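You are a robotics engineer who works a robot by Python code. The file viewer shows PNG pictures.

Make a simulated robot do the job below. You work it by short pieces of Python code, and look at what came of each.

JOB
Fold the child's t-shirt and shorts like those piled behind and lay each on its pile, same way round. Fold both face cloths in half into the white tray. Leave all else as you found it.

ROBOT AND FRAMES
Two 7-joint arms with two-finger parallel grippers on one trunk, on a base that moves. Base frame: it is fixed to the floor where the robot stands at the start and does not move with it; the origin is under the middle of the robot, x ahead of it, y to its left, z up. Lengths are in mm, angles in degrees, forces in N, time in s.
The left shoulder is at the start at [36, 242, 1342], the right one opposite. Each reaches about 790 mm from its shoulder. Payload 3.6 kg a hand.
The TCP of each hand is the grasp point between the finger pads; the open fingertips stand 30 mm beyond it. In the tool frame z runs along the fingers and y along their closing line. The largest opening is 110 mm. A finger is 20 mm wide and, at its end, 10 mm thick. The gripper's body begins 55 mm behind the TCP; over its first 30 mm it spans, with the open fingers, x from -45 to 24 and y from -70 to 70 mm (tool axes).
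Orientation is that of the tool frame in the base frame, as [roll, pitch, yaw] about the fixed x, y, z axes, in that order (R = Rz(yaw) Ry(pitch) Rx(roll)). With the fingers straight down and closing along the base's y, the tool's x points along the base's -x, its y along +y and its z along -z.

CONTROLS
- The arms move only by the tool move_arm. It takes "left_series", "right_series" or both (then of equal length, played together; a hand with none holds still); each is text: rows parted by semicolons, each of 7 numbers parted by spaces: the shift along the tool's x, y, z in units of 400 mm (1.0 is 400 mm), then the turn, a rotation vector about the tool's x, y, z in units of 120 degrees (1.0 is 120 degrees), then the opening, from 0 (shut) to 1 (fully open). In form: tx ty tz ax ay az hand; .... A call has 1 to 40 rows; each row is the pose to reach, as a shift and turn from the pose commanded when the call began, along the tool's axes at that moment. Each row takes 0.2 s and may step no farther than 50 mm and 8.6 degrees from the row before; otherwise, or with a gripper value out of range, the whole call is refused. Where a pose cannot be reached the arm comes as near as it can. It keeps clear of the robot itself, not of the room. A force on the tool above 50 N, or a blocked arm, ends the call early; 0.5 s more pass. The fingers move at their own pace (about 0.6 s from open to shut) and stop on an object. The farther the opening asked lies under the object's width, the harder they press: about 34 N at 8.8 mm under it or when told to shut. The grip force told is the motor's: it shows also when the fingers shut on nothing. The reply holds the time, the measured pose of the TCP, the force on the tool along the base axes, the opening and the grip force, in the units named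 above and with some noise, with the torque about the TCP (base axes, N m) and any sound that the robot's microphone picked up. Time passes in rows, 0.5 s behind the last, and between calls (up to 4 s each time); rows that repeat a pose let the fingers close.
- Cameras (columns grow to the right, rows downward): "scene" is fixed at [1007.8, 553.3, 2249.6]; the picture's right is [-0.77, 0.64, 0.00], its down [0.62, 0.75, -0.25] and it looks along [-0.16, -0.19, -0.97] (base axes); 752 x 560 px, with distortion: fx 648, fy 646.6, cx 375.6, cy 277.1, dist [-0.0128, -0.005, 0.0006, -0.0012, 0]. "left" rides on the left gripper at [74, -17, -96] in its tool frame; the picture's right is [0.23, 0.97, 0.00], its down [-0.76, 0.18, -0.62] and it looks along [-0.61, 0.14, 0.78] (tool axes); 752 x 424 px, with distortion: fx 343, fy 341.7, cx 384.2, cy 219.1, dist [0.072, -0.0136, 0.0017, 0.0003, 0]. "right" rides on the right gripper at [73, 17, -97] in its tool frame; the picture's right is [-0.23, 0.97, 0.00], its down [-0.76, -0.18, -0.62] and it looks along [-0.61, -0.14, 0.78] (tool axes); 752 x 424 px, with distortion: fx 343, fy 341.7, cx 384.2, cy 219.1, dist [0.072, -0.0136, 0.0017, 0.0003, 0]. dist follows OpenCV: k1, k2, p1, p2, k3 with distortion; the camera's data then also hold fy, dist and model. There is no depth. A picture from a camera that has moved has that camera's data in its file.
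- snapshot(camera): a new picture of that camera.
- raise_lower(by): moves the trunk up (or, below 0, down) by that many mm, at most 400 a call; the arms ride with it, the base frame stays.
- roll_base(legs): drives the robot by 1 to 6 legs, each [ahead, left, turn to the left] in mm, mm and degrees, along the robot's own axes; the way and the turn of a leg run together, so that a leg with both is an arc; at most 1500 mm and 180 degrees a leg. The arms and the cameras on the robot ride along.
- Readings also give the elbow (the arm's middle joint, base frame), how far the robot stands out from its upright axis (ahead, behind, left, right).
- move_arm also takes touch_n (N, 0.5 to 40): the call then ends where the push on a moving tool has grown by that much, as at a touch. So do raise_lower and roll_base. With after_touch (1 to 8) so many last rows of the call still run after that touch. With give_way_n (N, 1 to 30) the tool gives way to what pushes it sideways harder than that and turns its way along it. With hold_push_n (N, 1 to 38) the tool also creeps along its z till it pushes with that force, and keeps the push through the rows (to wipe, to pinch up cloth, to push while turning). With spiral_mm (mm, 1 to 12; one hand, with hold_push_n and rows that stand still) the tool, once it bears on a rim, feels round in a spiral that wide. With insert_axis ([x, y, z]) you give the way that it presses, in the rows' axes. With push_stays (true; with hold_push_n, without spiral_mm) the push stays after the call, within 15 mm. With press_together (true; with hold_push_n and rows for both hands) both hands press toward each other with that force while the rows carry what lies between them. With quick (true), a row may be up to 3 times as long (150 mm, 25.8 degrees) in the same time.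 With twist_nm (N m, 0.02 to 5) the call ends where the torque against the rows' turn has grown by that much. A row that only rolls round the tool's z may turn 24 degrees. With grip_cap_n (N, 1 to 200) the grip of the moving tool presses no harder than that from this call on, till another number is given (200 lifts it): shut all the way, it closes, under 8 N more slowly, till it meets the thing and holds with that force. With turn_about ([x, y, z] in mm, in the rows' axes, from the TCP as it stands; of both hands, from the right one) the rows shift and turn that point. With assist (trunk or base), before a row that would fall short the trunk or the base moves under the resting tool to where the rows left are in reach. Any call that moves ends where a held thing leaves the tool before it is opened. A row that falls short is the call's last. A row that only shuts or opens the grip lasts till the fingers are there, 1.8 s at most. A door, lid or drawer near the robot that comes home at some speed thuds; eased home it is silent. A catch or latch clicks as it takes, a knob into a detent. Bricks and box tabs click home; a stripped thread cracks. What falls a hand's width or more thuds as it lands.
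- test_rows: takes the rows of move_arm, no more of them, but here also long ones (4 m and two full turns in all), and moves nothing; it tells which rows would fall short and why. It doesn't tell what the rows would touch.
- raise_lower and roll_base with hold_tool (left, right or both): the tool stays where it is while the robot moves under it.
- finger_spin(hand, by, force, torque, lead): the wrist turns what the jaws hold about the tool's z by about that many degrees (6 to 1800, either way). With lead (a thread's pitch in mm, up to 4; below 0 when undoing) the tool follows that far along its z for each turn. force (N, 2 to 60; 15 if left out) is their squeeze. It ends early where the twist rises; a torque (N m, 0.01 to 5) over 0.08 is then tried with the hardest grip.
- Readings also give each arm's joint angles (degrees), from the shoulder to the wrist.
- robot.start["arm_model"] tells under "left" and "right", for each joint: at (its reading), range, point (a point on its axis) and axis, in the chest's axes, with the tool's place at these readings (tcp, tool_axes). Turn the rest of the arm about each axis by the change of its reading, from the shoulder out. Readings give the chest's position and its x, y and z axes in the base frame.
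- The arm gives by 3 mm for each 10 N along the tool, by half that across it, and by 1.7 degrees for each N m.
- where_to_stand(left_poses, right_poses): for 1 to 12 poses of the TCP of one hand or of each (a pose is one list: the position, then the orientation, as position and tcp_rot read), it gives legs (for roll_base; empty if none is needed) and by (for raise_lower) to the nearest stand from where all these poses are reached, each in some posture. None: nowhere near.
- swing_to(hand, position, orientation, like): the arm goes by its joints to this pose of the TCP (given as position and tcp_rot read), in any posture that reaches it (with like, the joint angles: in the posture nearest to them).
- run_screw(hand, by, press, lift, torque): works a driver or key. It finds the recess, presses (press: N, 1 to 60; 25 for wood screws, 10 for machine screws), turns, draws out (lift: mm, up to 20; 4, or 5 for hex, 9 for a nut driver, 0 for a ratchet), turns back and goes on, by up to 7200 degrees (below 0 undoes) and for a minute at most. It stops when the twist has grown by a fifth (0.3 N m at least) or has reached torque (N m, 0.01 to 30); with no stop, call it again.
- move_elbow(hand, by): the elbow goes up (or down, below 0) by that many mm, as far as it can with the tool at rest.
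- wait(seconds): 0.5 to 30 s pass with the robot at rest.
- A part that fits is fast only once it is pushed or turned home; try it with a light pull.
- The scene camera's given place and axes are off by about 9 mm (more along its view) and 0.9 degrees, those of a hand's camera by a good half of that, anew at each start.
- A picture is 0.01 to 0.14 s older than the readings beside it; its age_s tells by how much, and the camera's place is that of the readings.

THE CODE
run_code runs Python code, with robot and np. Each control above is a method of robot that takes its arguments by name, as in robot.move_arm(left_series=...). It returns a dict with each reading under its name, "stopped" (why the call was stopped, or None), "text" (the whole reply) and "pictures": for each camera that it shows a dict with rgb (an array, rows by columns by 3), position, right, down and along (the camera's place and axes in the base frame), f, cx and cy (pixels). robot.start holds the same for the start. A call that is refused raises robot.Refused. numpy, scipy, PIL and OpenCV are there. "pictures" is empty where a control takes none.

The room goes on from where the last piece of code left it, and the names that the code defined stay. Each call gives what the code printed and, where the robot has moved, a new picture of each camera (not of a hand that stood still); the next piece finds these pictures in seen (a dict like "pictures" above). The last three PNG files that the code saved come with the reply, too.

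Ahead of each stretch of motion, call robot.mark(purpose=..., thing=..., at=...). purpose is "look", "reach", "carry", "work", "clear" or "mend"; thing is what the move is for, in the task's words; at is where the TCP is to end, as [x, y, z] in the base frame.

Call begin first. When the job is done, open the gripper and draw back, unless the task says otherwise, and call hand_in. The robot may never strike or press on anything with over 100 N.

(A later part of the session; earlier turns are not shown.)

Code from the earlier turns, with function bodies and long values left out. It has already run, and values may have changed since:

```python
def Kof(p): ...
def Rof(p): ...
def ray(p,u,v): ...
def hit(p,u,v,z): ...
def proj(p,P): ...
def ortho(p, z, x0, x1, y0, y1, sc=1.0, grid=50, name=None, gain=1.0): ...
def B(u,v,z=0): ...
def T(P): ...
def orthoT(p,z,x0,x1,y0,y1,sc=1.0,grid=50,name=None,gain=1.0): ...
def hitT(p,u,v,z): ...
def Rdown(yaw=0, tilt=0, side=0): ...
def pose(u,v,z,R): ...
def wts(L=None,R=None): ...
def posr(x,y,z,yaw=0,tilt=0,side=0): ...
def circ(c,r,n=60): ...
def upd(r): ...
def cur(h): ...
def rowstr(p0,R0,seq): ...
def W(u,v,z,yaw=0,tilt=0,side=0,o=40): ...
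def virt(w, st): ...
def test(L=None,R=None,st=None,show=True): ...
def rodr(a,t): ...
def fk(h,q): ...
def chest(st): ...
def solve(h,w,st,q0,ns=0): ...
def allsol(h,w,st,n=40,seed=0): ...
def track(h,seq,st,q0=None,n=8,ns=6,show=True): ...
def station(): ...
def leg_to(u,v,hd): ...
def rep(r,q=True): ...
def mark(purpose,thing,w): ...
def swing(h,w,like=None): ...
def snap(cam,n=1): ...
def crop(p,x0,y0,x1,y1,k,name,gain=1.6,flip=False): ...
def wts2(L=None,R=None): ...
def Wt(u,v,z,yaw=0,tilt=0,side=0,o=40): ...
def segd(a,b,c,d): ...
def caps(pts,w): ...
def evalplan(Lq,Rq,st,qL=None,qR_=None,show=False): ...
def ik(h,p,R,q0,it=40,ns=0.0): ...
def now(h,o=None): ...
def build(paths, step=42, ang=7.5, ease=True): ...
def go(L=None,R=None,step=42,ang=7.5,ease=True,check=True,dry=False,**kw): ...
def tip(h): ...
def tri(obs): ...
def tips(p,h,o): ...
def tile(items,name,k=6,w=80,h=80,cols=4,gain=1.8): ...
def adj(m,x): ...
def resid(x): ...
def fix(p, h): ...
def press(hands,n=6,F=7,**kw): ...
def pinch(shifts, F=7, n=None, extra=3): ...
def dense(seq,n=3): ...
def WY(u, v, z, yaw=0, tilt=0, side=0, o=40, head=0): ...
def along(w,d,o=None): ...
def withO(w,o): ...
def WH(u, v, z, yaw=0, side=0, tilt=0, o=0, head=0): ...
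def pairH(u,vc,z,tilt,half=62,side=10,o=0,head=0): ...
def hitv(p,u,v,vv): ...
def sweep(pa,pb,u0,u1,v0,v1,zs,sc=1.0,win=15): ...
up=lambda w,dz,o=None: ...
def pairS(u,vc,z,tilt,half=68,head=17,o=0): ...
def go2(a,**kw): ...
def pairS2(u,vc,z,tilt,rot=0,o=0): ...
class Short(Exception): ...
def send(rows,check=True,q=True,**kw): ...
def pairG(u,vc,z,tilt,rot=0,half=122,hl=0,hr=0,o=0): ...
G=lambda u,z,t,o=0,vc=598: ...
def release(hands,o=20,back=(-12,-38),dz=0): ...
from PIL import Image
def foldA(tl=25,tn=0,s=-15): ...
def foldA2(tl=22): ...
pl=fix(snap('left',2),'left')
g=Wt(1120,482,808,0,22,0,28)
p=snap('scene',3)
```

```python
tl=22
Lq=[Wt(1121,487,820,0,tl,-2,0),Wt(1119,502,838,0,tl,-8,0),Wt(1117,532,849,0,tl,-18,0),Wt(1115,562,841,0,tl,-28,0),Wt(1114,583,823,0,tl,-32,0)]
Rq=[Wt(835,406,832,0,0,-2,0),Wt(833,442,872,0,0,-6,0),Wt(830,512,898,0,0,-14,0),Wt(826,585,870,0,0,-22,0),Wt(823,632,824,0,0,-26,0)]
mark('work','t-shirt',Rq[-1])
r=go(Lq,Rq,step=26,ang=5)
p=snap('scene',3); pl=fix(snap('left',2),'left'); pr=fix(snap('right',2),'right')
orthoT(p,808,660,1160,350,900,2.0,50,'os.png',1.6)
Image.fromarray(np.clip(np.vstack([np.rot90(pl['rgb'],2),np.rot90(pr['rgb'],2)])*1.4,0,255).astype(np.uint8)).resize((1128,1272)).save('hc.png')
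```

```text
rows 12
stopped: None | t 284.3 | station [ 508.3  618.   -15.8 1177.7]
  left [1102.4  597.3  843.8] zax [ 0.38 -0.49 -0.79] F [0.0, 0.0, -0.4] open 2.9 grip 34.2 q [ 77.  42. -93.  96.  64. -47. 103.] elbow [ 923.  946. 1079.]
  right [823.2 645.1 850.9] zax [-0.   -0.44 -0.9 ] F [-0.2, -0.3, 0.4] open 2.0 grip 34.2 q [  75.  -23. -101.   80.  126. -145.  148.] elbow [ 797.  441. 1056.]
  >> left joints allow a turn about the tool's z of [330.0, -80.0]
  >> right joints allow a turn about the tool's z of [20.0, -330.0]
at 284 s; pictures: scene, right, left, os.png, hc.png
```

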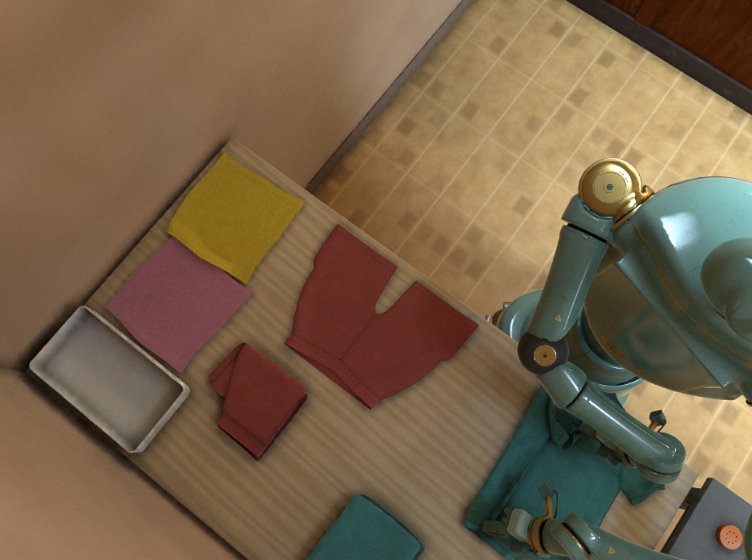

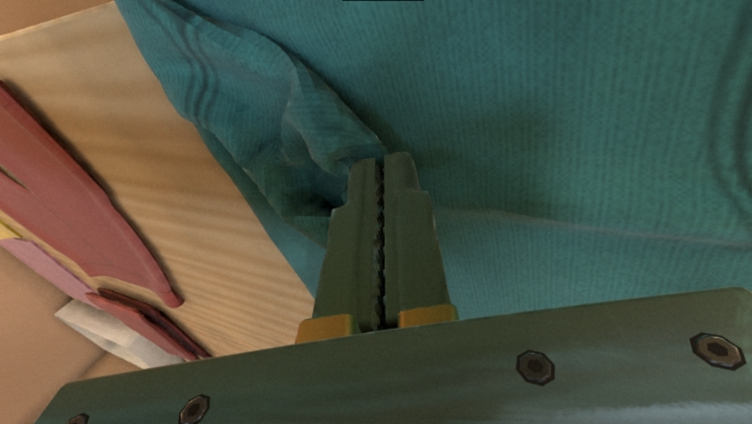

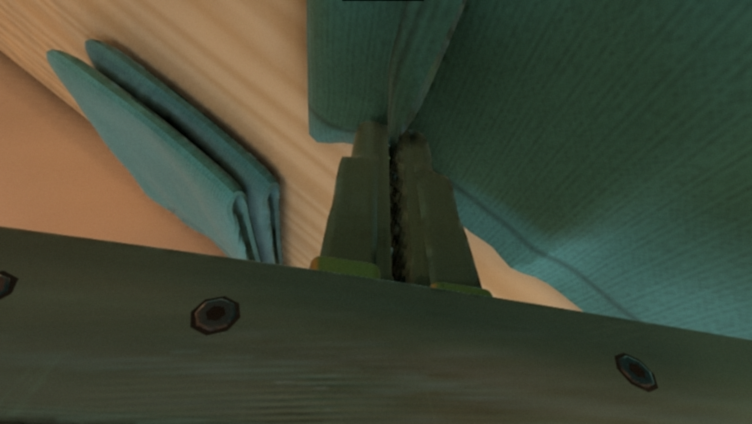

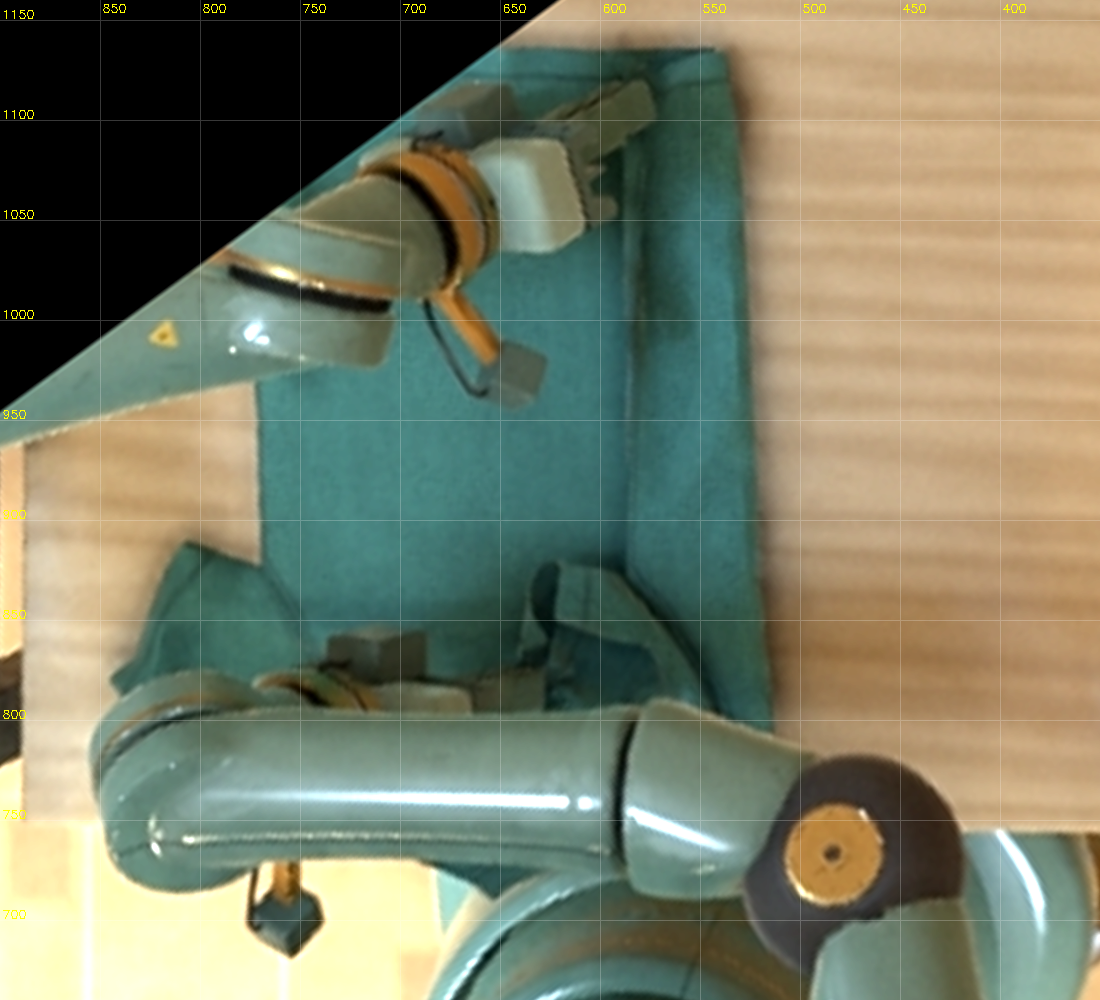

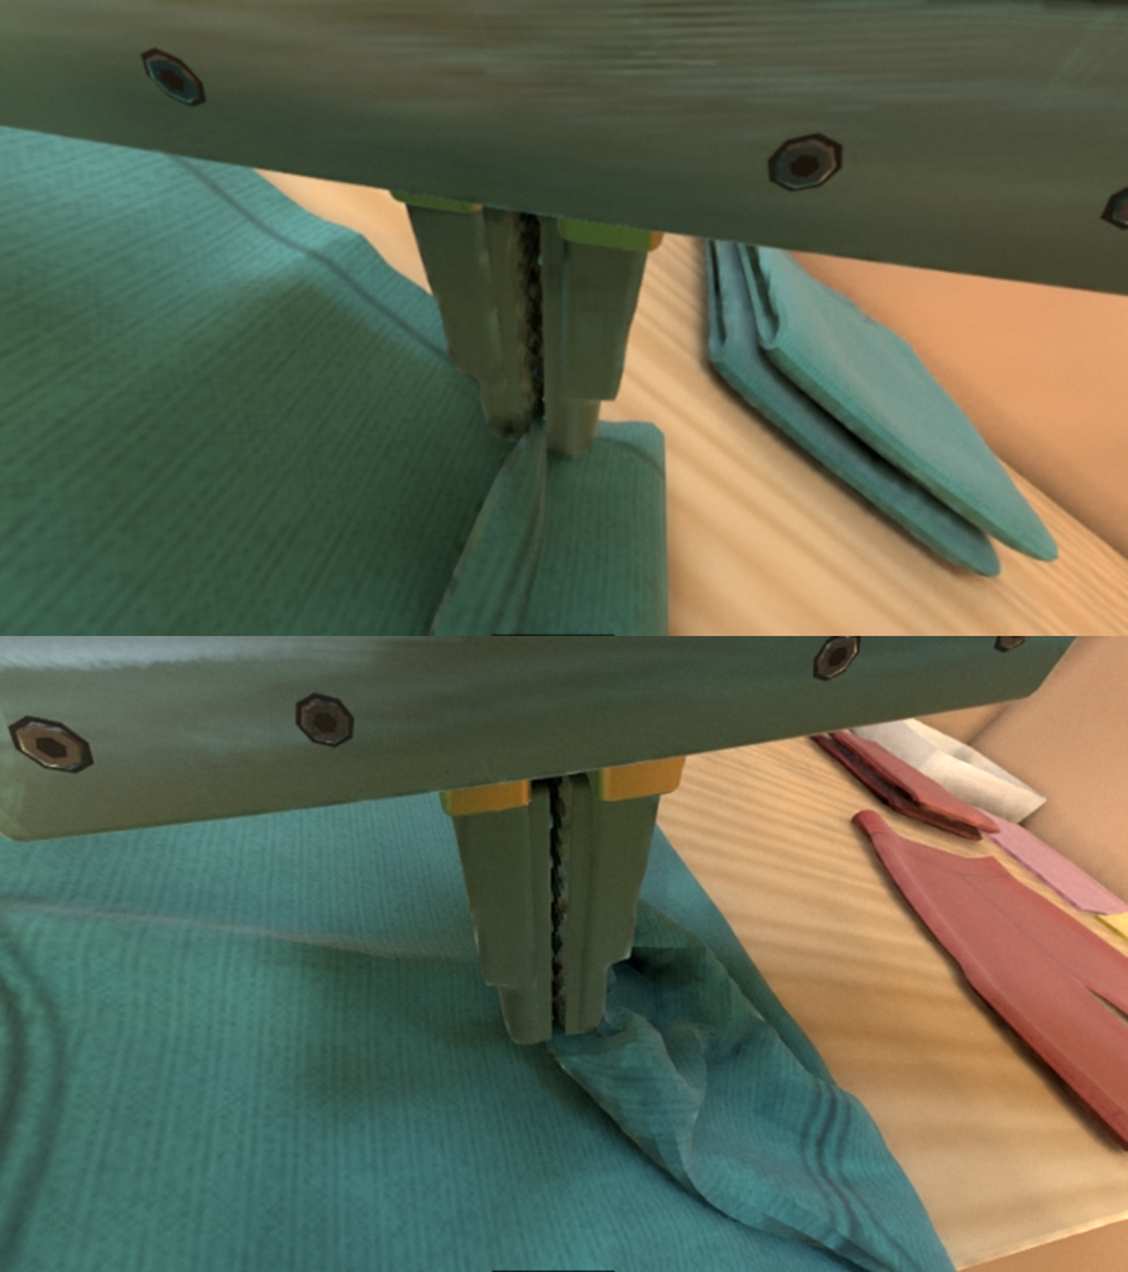

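```python
tl=22
rows={'left':[Wt(1114,585,819,0,tl,-32,0),Wt(1114,589,820,0,tl,-32,12),Wt(1114,598,821,0,tl,-32,19),Wt(1114,612,822,0,tl,-32,19),Wt(1114,630,830,0,tl,-30,20),Wt(1112,655,858,0,tl,-24,22),Wt(1105,680,885,0,20,-18,24)],
      'right':[Wt(823,636,818,0,0,-26,0),Wt(823,640,818,0,0,-26,12),Wt(823,649,819,0,0,-24,20),Wt(823,662,820,0,0,-21,20),Wt(823,675,832,0,0,-16,20),Wt(820,665,866,0,0,-10,22),Wt(815,635,892,0,0,-4,24)]}
mark('clear','t-shirt',rows['right'][-1])
r=send(rows)
p=snap('scene',3); pl=fix(snap('left',2),'left'); pr=fix(snap('right',2),'right')
orthoT(p,808,660,1160,350,900,2.0,50,'os.png',1.6)
Image.fromarray(np.clip(np.vstack([np.rot90(pl['rgb'],2),np.rot90(pr['rgb'],2)])*1.4,0,255).astype(np.uint8)).resize((1128,1272)).save('hc.png')
```

```text
Traceback (most recent call last):
  File "code98", line 5, in <module>
    r=send(rows)
  File "code66", line 7, in send
    if 'every row is in reach' not in t['text']: raise Short('NOT SENT: '+t['text'])
                                                 ^^^^^^^^^^^^^^^^^^^^^^^^^^^^^^^^^^^
Short: NOT SENT: right hand would fall short: row 3, 4, 5 (row 3: joint 2, 6 at its end (1 is at the shoulder); short by 10.0 mm and 2.0 degrees; another posture of the arm reaches the last pose; with assist the robot looks for a place from which the rows are in reach)
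at 284 s; pictures: scene
```

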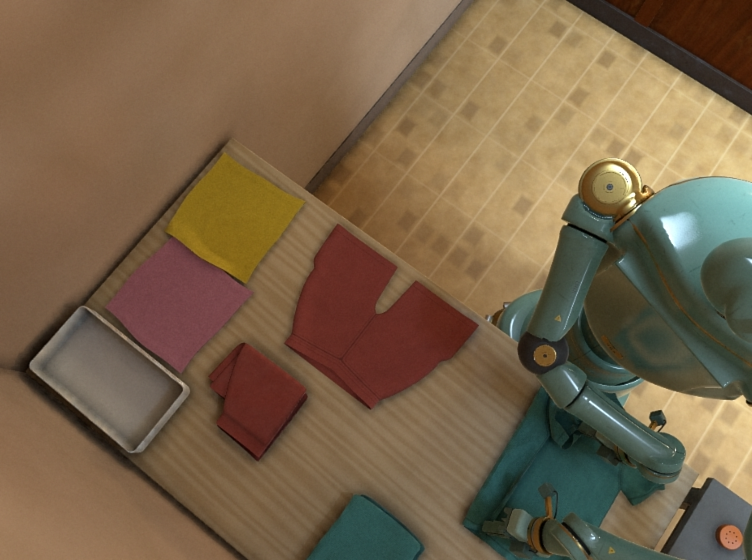

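```python
rows['right']=[Wt(823,635,818,0,0,-23,0),Wt(823,640,817,0,0,-18,12),Wt(823,649,816,0,0,-13,20),Wt(823,662,816,0,0,-8,20),Wt(823,675,828,0,0,-4,20),Wt(820,665,864,0,0,-2,22),Wt(815,635,892,0,0,0,24)]
r=send(rows)
p=snap('scene',3); pl=fix(snap('left',2),'left'); pr=fix(snap('right',2),'right')
orthoT(p,808,660,1160,350,900,2.0,50,'os.png',1.6)
Image.fromarray(np.clip(np.vstack([np.rot90(pl['rgb'],2),np.rot90(pr['rgb'],2)])*1.4,0,255).astype(np.uint8)).resize((1128,1272)).save('hc.png')
```

```text
Traceback (most recent call last):
  File "code99", line 2, in <module>
    r=send(rows)
  File "code66", line 7, in send
    if 'every row is in reach' not in t['text']: raise Short('NOT SENT: '+t['text'])
                                                 ^^^^^^^^^^^^^^^^^^^^^^^^^^^^^^^^^^^
Short: NOT SENT: right hand would fall short: row 7 (row 7: the arm would meet the robot's body; short by 4.0 mm and 0.0 degrees; the last pose is in reach with the trunk moved by 50.0 mm; with assist the robot looks for a place from which the rows are in reach)
at 284 s; pictures: scene
```

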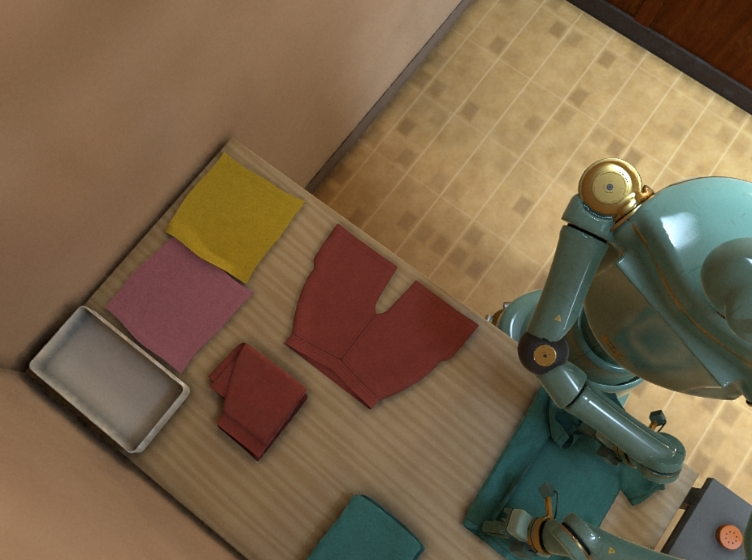

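```python
rows['right'][-2]=Wt(825,660,862,0,-2,-2,22); rows['right'][-1]=Wt(826,622,884,0,-6,0,24)
r=send(rows)
p=snap('scene',3); pl=fix(snap('left',2),'left'); pr=fix(snap('right',2),'right')
orthoT(p,808,660,1160,350,900,2.0,50,'os.png',1.6)
Image.fromarray(np.clip(np.vstack([np.rot90(pl['rgb'],2),np.rot90(pr['rgb'],2)])*1.4,0,255).astype(np.uint8)).resize((1128,1272)).save('hc.png')
```

```text
stopped: None | t 286.8 | station [ 508.3  618.   -15.8 1176.5]
  left [1095.8  689.7  911.6] zax [ 0.34 -0.3  -0.89] F [0.4, 0.0, -0.5] open 25.0 grip 0.1 q [ 91.  54. -97. 108.  84. -66.  98.] elbow [ 909. 1002. 1142.]
  right [828.2 623.  914. ] zax [-0.1 -0.  -1. ] F [-0.5, 0.0, 0.7] open 23.1 grip 0.1 q [  72.   -5.  -81.  102.  121. -134.  137.] elbow [ 800.  345. 1039.]
  >> left joints allow a turn about the tool's z of [270.0, -70.0]
  >> right joints allow a turn about the tool's z of [40.0, -320.0]
at 287 s; pictures: scene, right, left, os.png, hc.png
```

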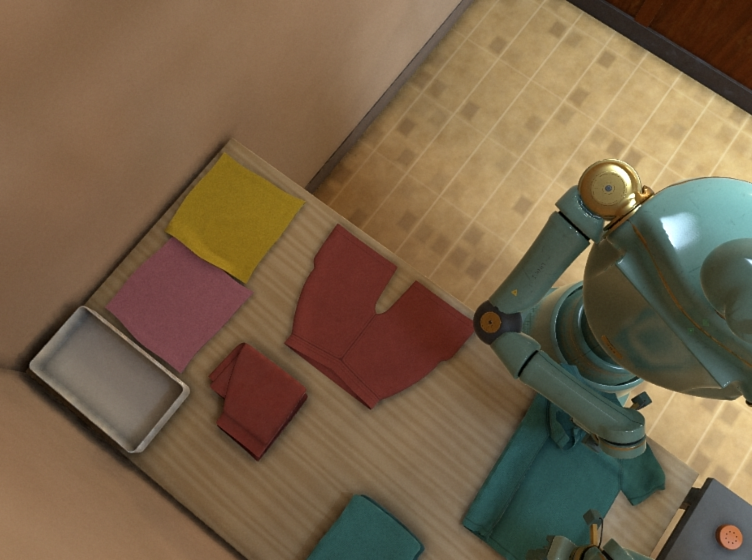

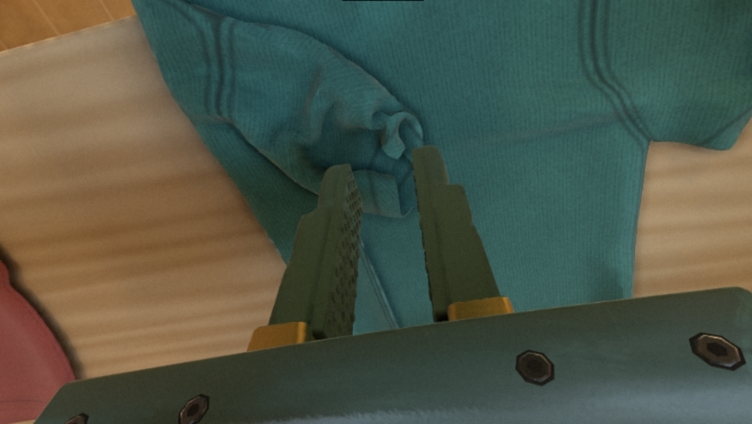

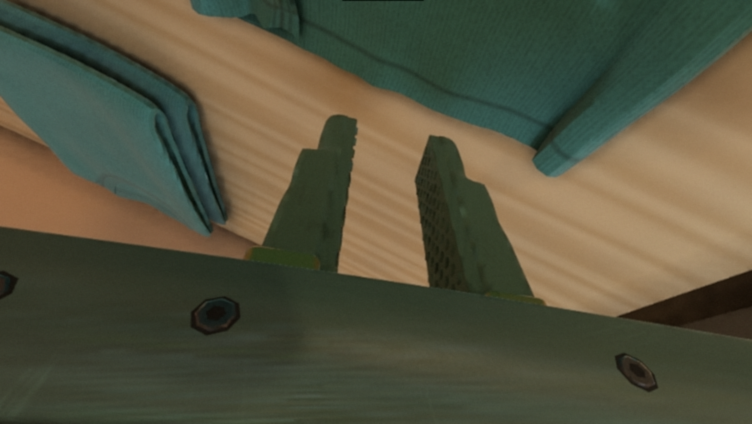

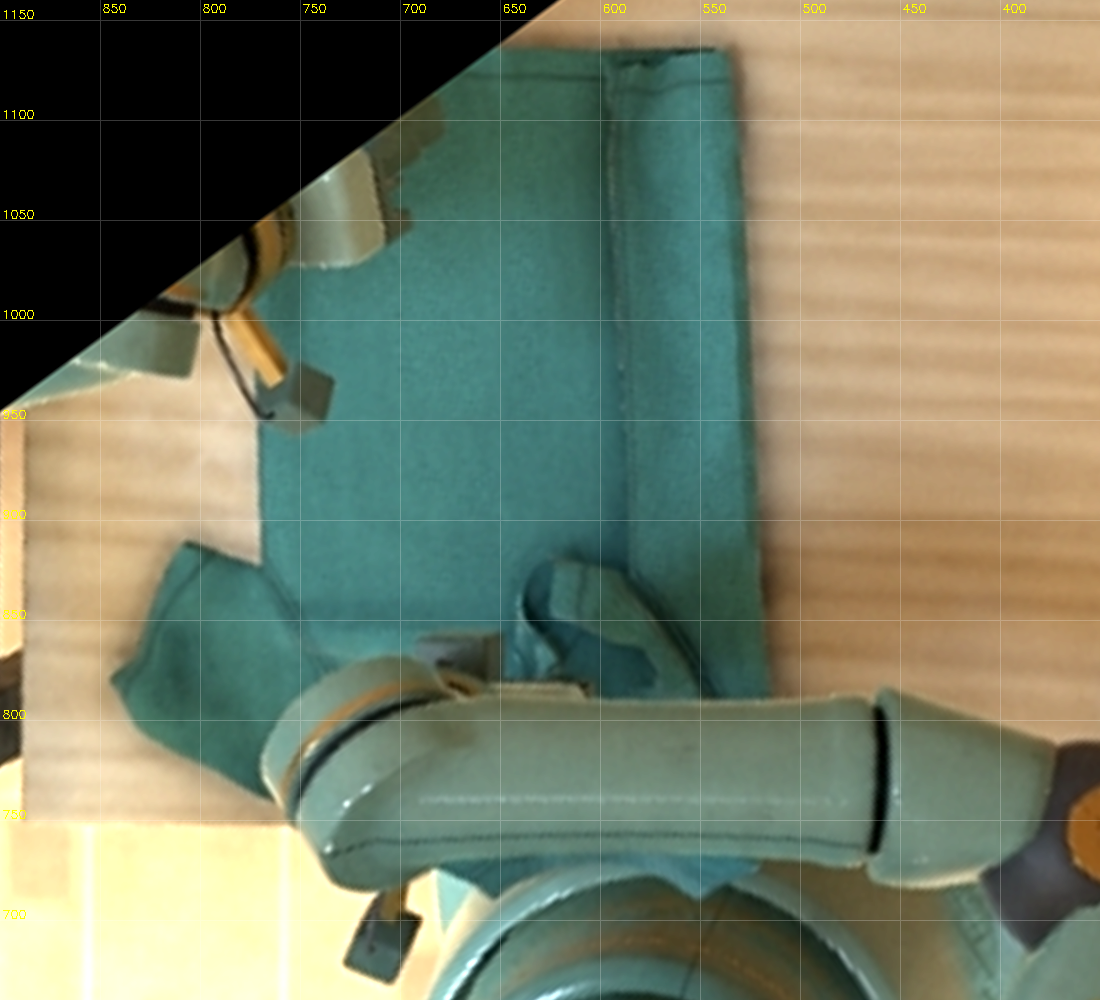

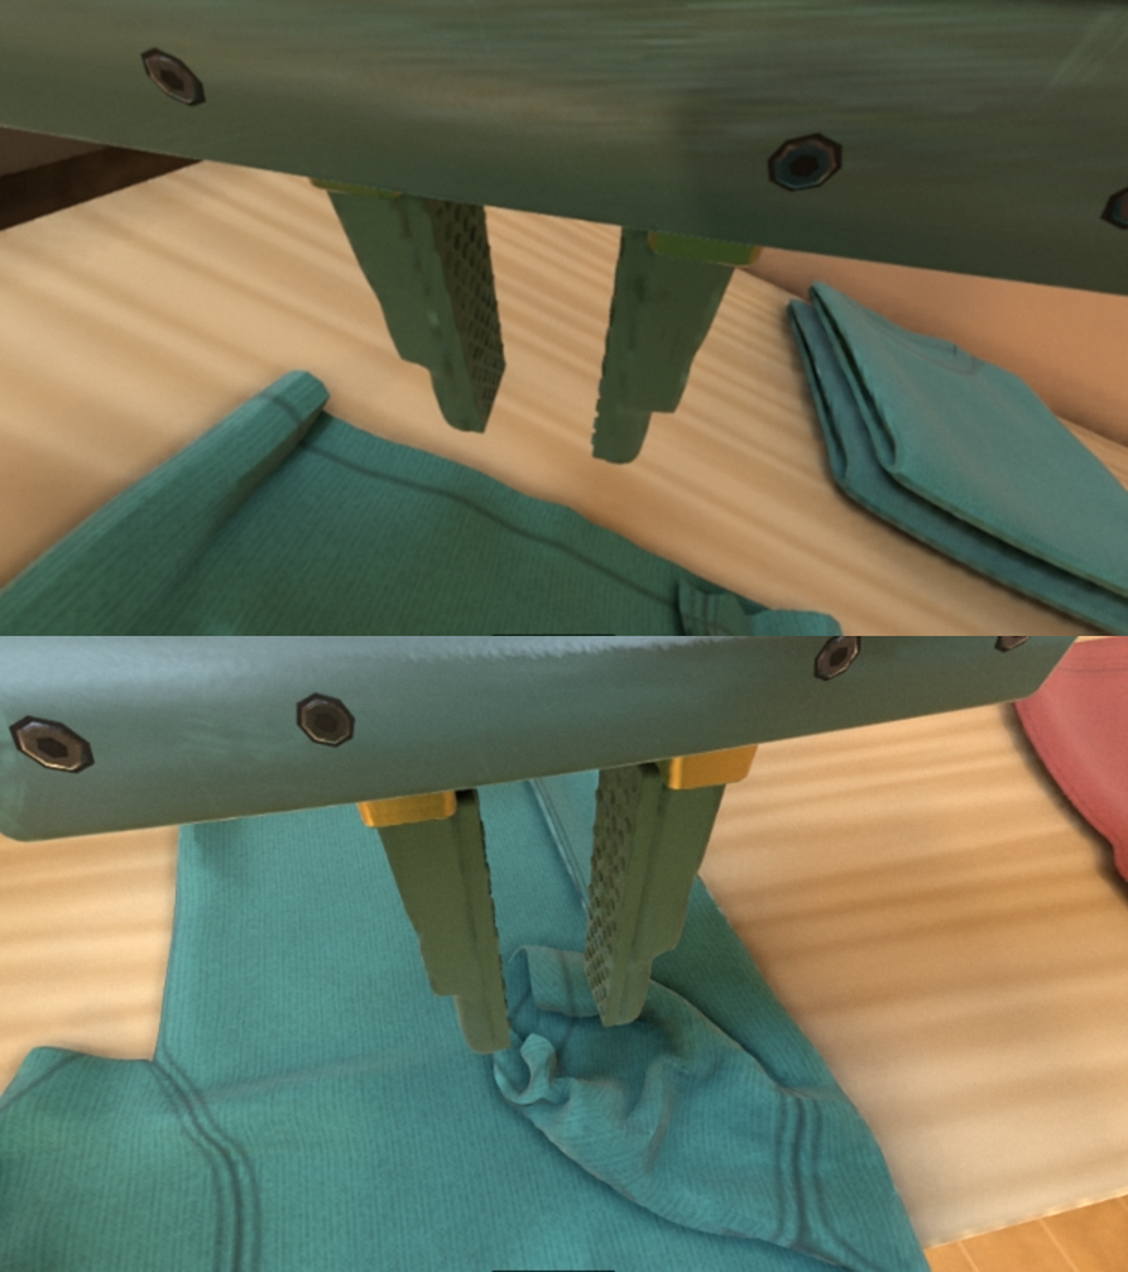

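```python
orthoT(pl,808,1040,1200,560,820,3.5,20,'ol.png',1.6)
orthoT(pr,808,720,940,480,880,3.0,20,'or.png',1.6)
def foldB(tl=22,sn=20):
    Rq=[Wt(1112,765,850,0,tl,0,28),Wt(1118,765,807,0,tl,0,28),Wt(1118,750,832,0,tl,8,0),Wt(1119,718,848,0,tl,18,0),Wt(1121,690,840,0,tl,28,0),Wt(1122,668,822,0,tl,32,0)]
    Lq=[Wt(822,824,860,0,0,0,30),Wt(822,824,803,0,0,0,30),Wt(824,780,872,0,0,sn*.25,0),Wt(828,700,905,0,0,sn*.5,0),Wt(832,615,875,0,0,sn*.8,0),Wt(835,560,830,0,0,sn,0)]
    return Lq,Rq
for st in [(508,565,21,1176.7),(500,600,16,1176.7),(490,600,12,1176.7),(500,630,14,1176.7)]:
    for tl in (22,30):
        Lq,Rq=foldB(tl,16)
        Lq=[Wt(1000,760,900,0,10,0,28)]+Lq; Rq=[Wt(930,480,900,0,5,0,28)]+Rq
        print(st,tl,evalplan(Lq,Rq,st))
        test(Lq,Rq,st)
```

```text
(508, 565, 21, 1176.7) 22 (0, 63, 75, 3)
every row is in reach
(508, 565, 21, 1176.7) 30 (0, 48, 75, 3)
every row is in reach
(500, 600, 16, 1176.7) 22 (77, -17, 83, 3)
every row is in reach
(500, 600, 16, 1176.7) 30 (9, 34, 83, 3)
every row is in reach
(490, 600, 12, 1176.7) 22 (20, 32, 93, 3)
every row is in reach
(490, 600, 12, 1176.7) 30 (8, 23, 93, 3)
every row is in reach
(500, 630, 14, 1176.7) 22 (30, 46, 83, 3)
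left hand would fall short: row 7 (row 7: joint 2 at its end (1 is at the shoulder); short by 12.0 mm and 1.0 degrees; no clear posture reaches the last pose from here; it does with the base -141.0 mm ahead and -141.0 to the left and the trunk moved by -150.0; with assist the robot looks for a place from which the rows are in reach)
(500, 630, 14, 1176.7) 30 (30, 32, 83, 3)
left hand would fall short: row 7 (row 7: joint 2 at its end (1 is at the shoulder); short by 12.0 mm and 1.0 degrees; no clear posture reaches the last pose from here; it does with the base -141.0 mm ahead and -141.0 to the left and the trunk moved by -150.0; with assist the robot looks for a place from which the rows are in reach)
at 287 s; pictures: scene, ol.png, or.png
```

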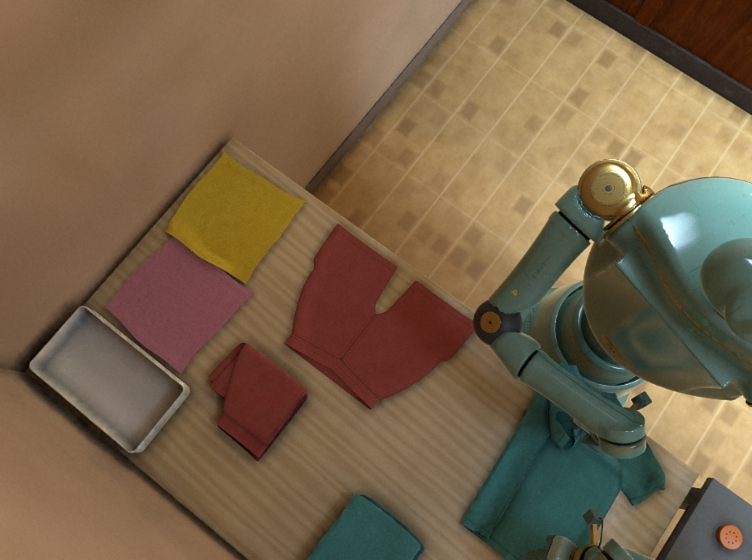

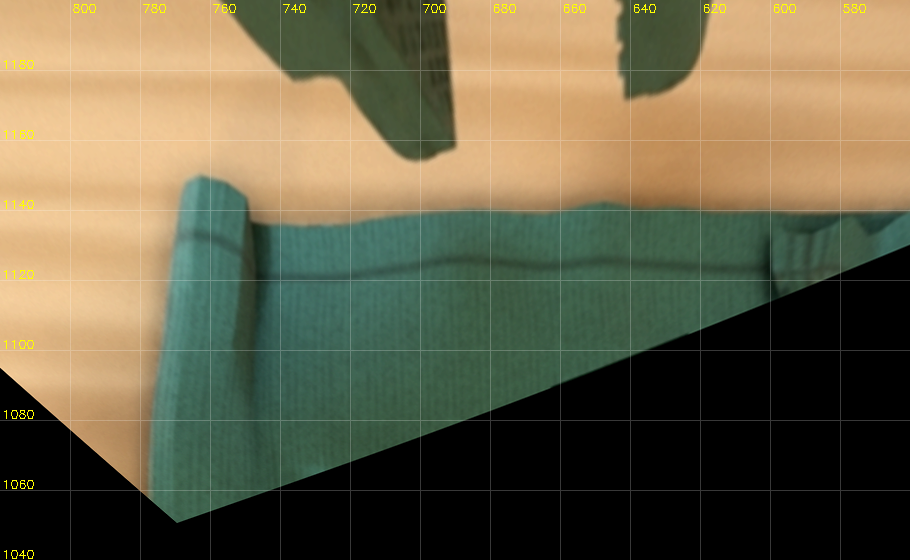

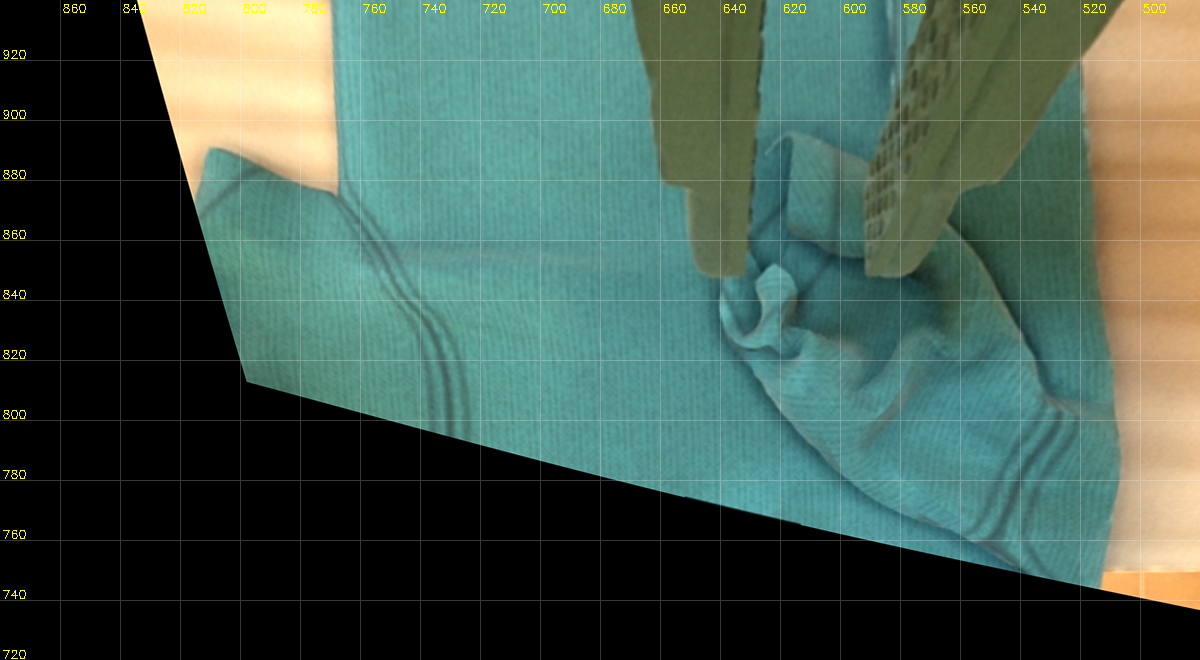

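```python
SB=(508,565,21,1176.7)
hL=Wt(815,826,872,0,0,0,34); hR=Wt(1104,764,862,0,22,0,30)
vL,vR=virt(hL,SB),virt(hR,SB)
print(T(vL[0]),T(vR[0]))
Lq=[Wt(1060,720,905,-12,14,-8,28),WY(980,690,895,0,5,0,32,-26),vL]
Rq=[WY(850,500,900,0,0,0,26,-12),WY(980,420,890,0,12,0,28,-28),vR]
print(evalplan(dense([now('left')]+Lq),dense([now('right')]+Rq),station()))
mark('reach','t-shirt',hL)
r=go(Lq,Rq)
r=rep(robot.roll_base(legs=[leg_to(*SB[:3])]))
print(tip('left'),tip('right'))
p=snap('scene',3); pl=fix(snap('left',2),'left'); pr=fix(snap('right',2),'right')
orthoT(p,808,660,1160,350,900,2.0,50,'os.png',1.6)
orthoT(pr,808,1040,1200,620,860,3.5,20,'or.png',1.6)
orthoT(pl,805,740,920,700,900,4.0,20,'ol.png',1.6)
```

```text
[910.51152291 643.06926812 901.8       ] [1095.78464847  427.03804884  889.61551564]
(0, 86, 80, 19)
rows 11
stopped: None | t 289.5 | station [ 508.3  618.   -15.8 1176.5]
  left [910.2 642.6 901.1] zax [ 0.  0. -1.] F [0.3, 0.0, -0.3] open 33.9 grip 0.0 q [  98.   38. -106.  125.  107.  -92.   95.] elbow [ 949.  920. 1161.]
  right [1096.3  425.3  889. ] zax [ 0.29 -0.23 -0.93] F [-0.3, -0.3, 0.8] open 29.1 grip 0.0 q [  72.    0.  -65.   63.   70. -112.  110.] elbow [ 798.  310. 1045.]
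  >> left joints allow a turn about the tool's z of [290.0, -80.0]
  >> right joints allow a turn about the tool's z of [90.0, -280.0]
stopped: None | t 291.5 | station [ 510.5  566.7   20.8 1176.4]
  left [815.7 825.3 901.1] zax [ 0.  0. -1.] F [0.1, 0.2, -0.2] open 33.9 grip 0.0 q [  98.   38. -106.  125.  107.  -92.   94.] elbow [ 680. 1071. 1161.]
  right [1093.7  762.   889.3] zax [ 0.37 -0.   -0.93] F [-0.3, -0.4, 0.4] open 29.1 grip 0.0 q [  72.    1.  -65.   63.   70. -112.  110.] elbow [ 924.  490. 1044.]
[815.80177395 825.40638922 871.10022846] [1104.91421983  761.87712347  861.48465382]
at 291 s; pictures: scene, right, left, os.png, or.png, ol.png
```

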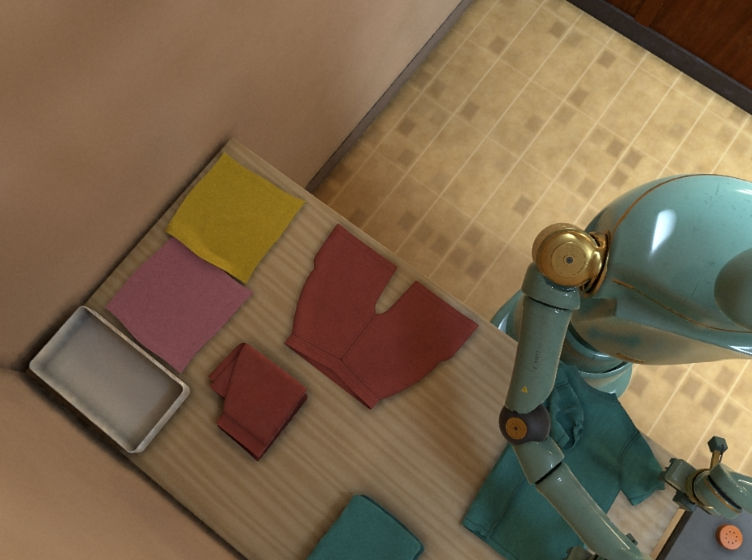

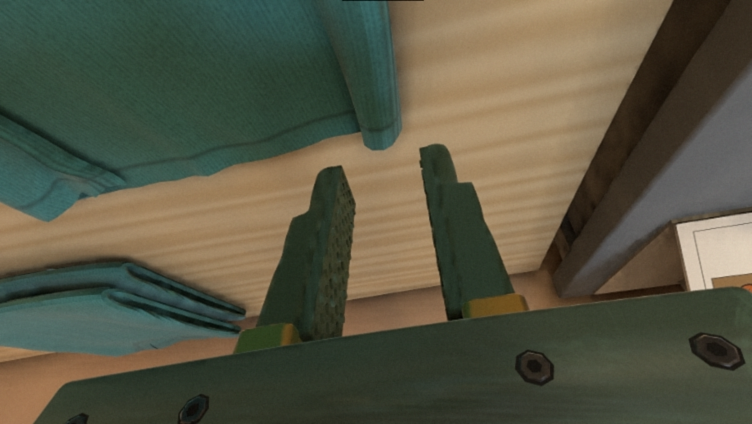

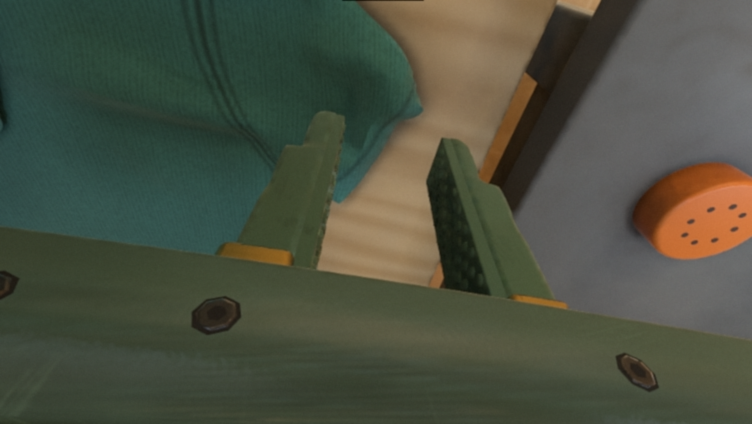

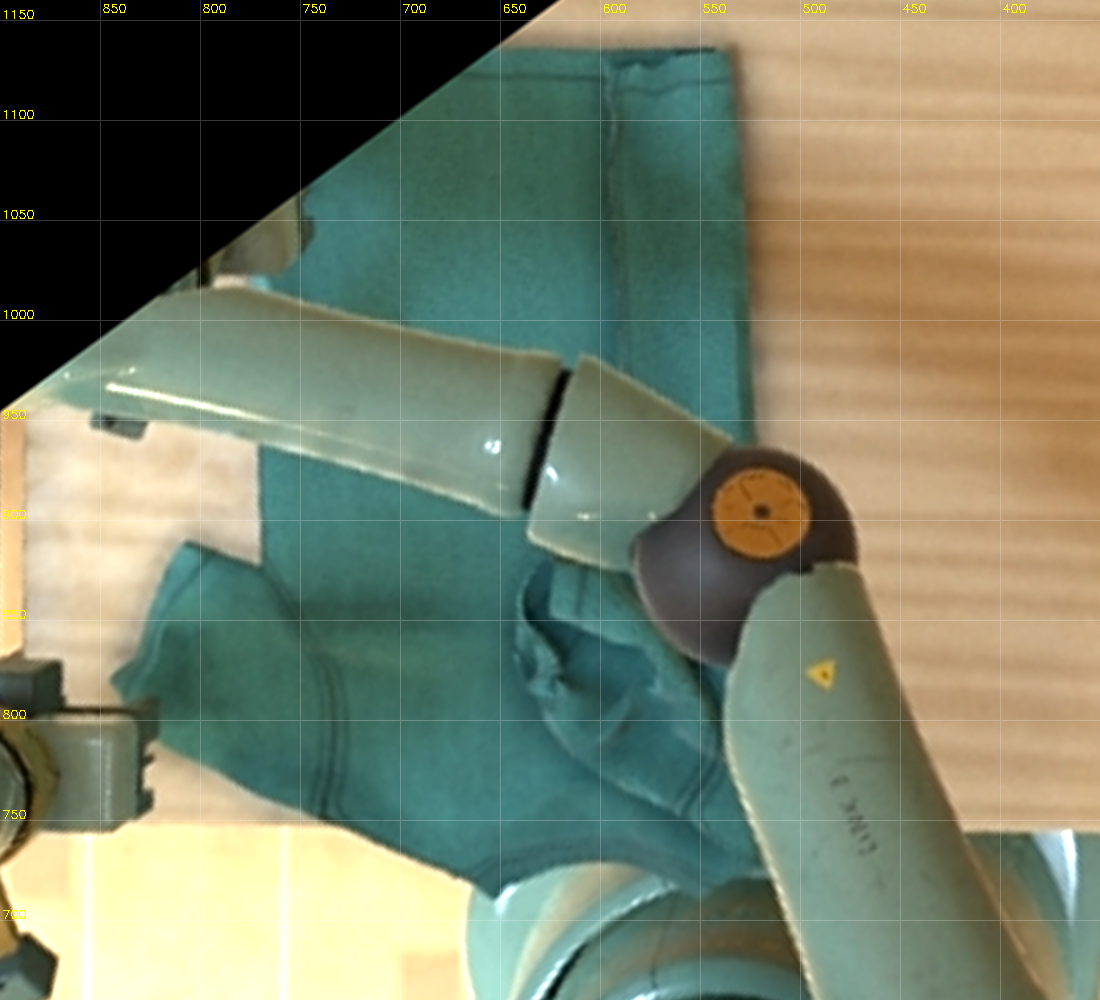

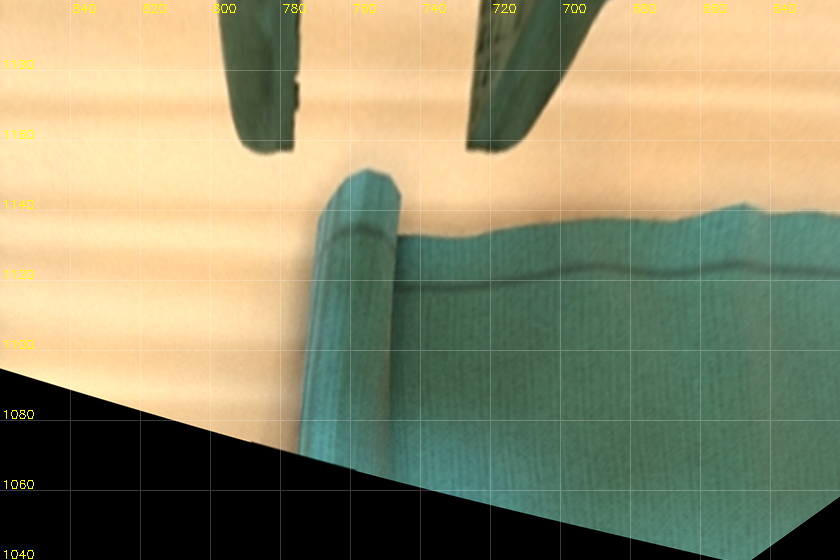

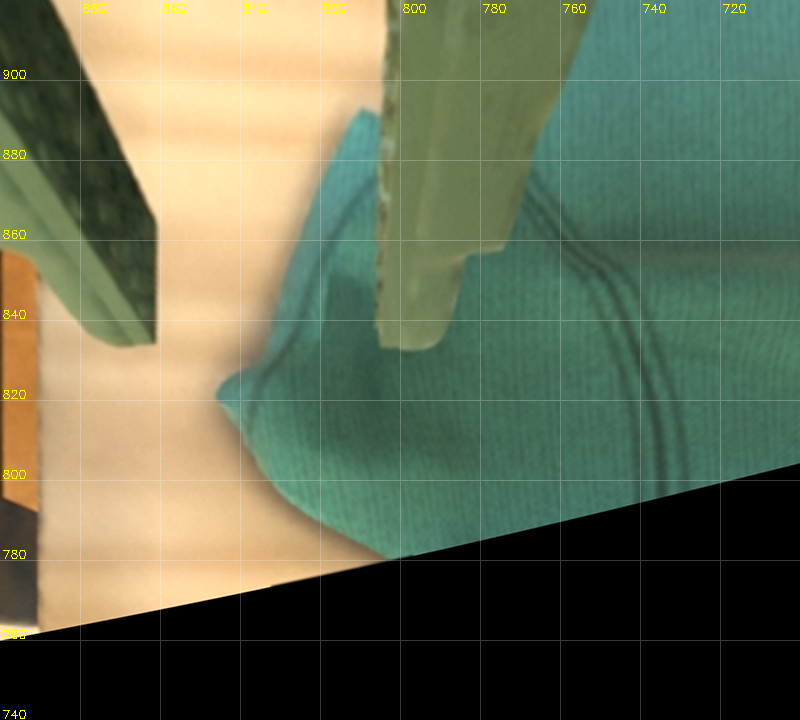

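```python
gL=Wt(816,831,804,0,0,0,36); gR=Wt(1118,758,808,0,22,0,35)
mark('reach','t-shirt',gL)
r=go([up(gL,28),gL],[up(gR,26),gR],q=False)
r=press(['left','right'],n=3,F=6)
r=pinch({'left':(0,-8,0),'right':(0,-7,0)},F=6,n=7,extra=1)
print(tip('left'),tip('right'))
p=snap('scene',3)
orthoT(p,806,660,1160,350,900,2.0,50,'os.png',1.6)
```

```text
rows 2
stopped: None | t 292.3 | station [ 510.5  566.7   20.8 1176.4]
  left [815.9 830.4 834.3] zax [ 0.    0.01 -1.  ] F [0.3, 0.4, 0.1] open 36.9 grip 0.1 
  right [1106.6  757.9  835.2] zax [ 0.37 -0.   -0.93] F [0.1, -0.2, 0.7] open 35.1 grip 0.0 
  >> left joints allow a turn about the tool's z of [260.0, -80.0]
  >> right joints allow a turn about the tool's z of [100.0, -280.0]
stopped: None | t 293.3 | station [ 510.5  566.6   20.8 1176.9]
  left [815.6 830.6 832.6] zax [ 0.  0. -1.] F [1.3, -0.3, 5.1] open 37.1 grip 0.6 
  right [1108.2  758.1  832. ] zax [ 0.37 -0.   -0.93] F [-1.1, -0.8, 4.4] open 35.1 grip 0.0 
  >> left joints allow a turn about the tool's z of [260.0, -80.0]
  >> right joints allow a turn about the tool's z of [100.0, -270.0]
stopped: None | t 295.4 | station [ 510.5  566.7   20.8 1176.8]
  left [815.8 823.5 832.7] zax [-0.  0. -1.] F [0.2, 1.6, 5.2] open 4.9 grip 3.8 
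  right [1109.2  752.   831.7] zax [ 0.37  0.   -0.93] F [-1.3, -0.1, 6.8] open 2.7 grip 34.2 
  >> left joints allow a turn about the tool's z of [260.0, -80.0]
  >> right joints allow a turn about the tool's z of [100.0, -270.0]
[815.82565519 823.53170573 802.7       ] [1120.46056146  752.09101798  803.88486565]
at 295 s; pictures: scene, right, left, os.png
```

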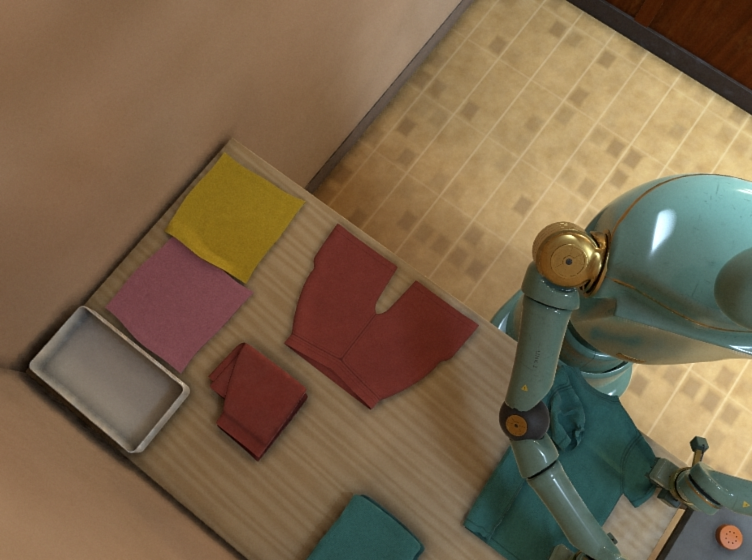

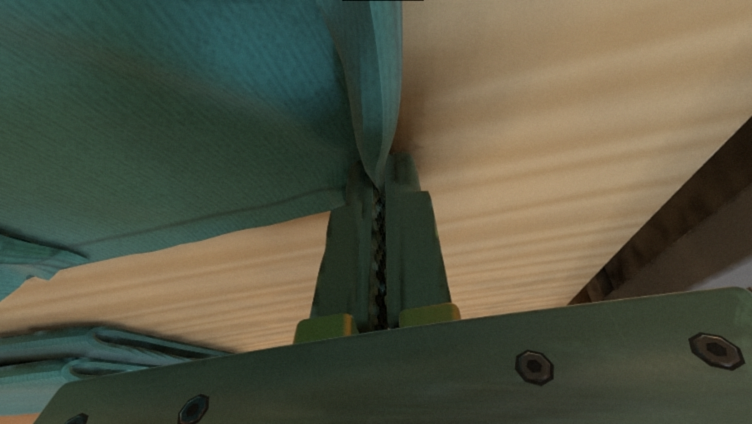

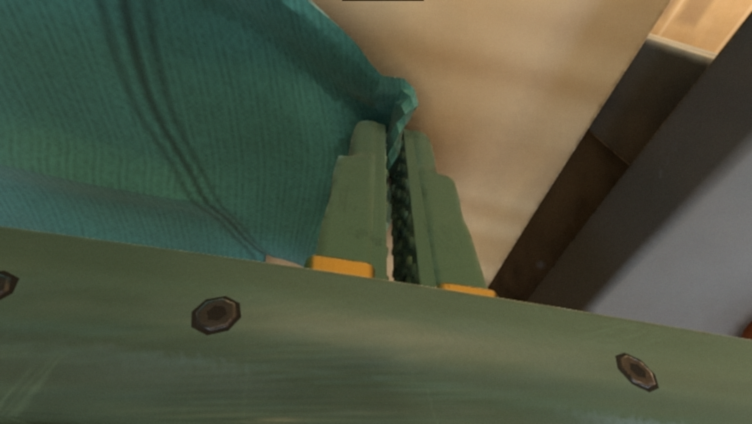

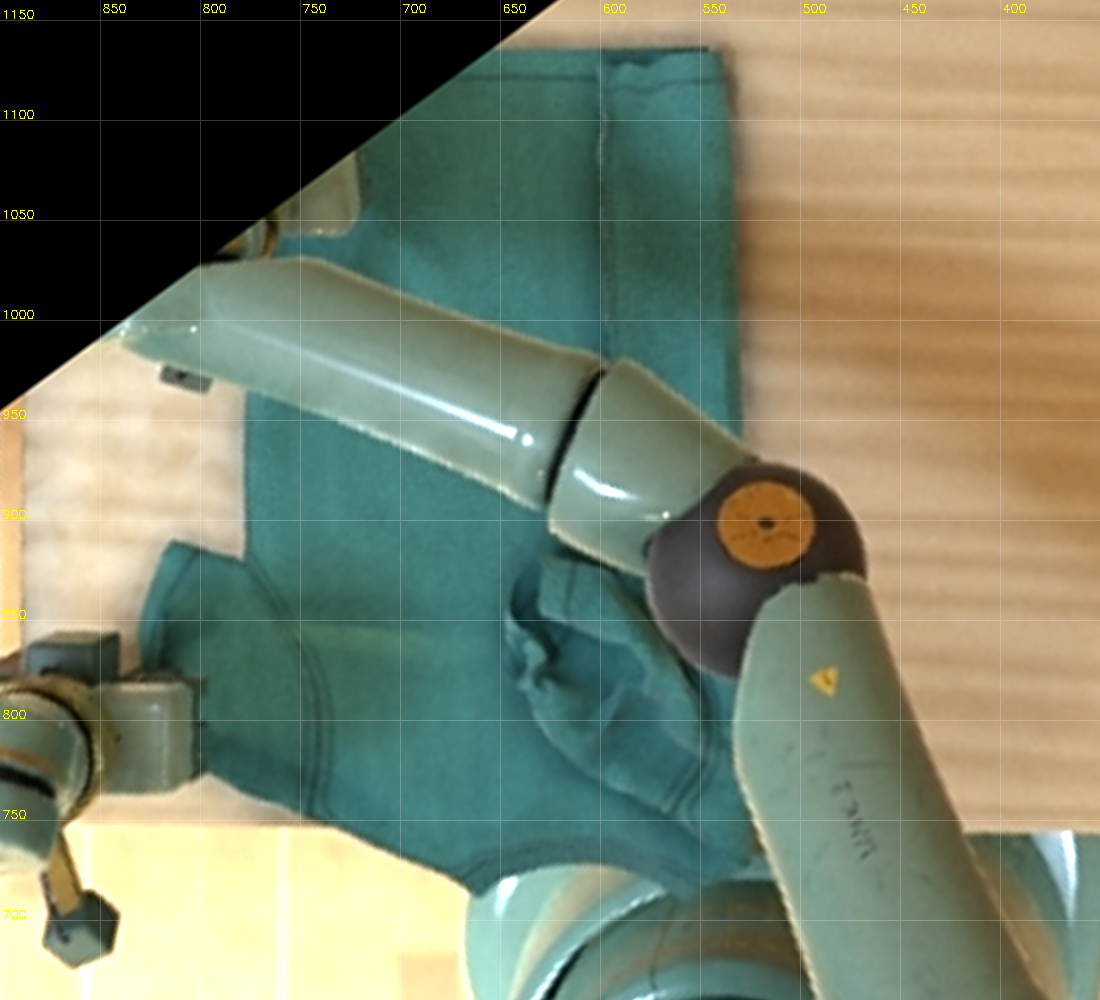

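```python
tl=22
Rq=[Wt(1120.5,749,813,0,tl,2,0),Wt(1121,739,828,0,tl,8,0),Wt(1121,719,838,0,tl,18,0),Wt(1122,699,833,0,tl,28,0),Wt(1122,685,819,0,tl,32,0)]
Lq=[Wt(816,813,830,0,0,1,0),Wt(818,775,874,0,0,4,0),Wt(822,703,903,0,0,9,0),Wt(826,628,878,0,0,14,0),Wt(828,580,836,0,0,17,0)]
mark('work','t-shirt',Lq[-1])
r=go(Lq,Rq,step=26,ang=5)
p=snap('scene',3); pl=fix(snap('left',2),'left'); pr=fix(snap('right',2),'right')
orthoT(p,808,660,1160,350,900,2.0,50,'os.png',1.6)
orthoT(pr,810,1040,1200,500,800,3.5,20,'or.png',1.6)
Image.fromarray(np.clip(np.vstack([np.rot90(pl['rgb'],2),np.rot90(pr['rgb'],2)])*1.4,0,255).astype(np.uint8)).resize((1128,1272)).save('hc.png')
```

```text
rows 13
stopped: None | t 298.4 | station [ 510.5  566.7   20.8 1177.1]
  left [826.6 569.9 861.8] zax [ 0.    0.29 -0.96] F [0.1, -0.2, -0.5] open 4.9 grip 3.1 q [  95.  -22. -112.   89.  120. -105.  124.] elbow [ 804.  785. 1145.]
  right [1111.   668.8  839.7] zax [ 0.38  0.49 -0.79] F [-0.1, -0.2, 0.8] open 2.7 grip 34.3 q [ 52.  29. -55.  90.  59. -70.  95.] elbow [906. 320. 977.]
  >> left joints allow a turn about the tool's z of [320.0, -50.0]
  >> right joints allow a turn about the tool's z of [100.0, -330.0]
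at 298 s; pictures: scene, right, left, os.png, or.png, hc.png
```

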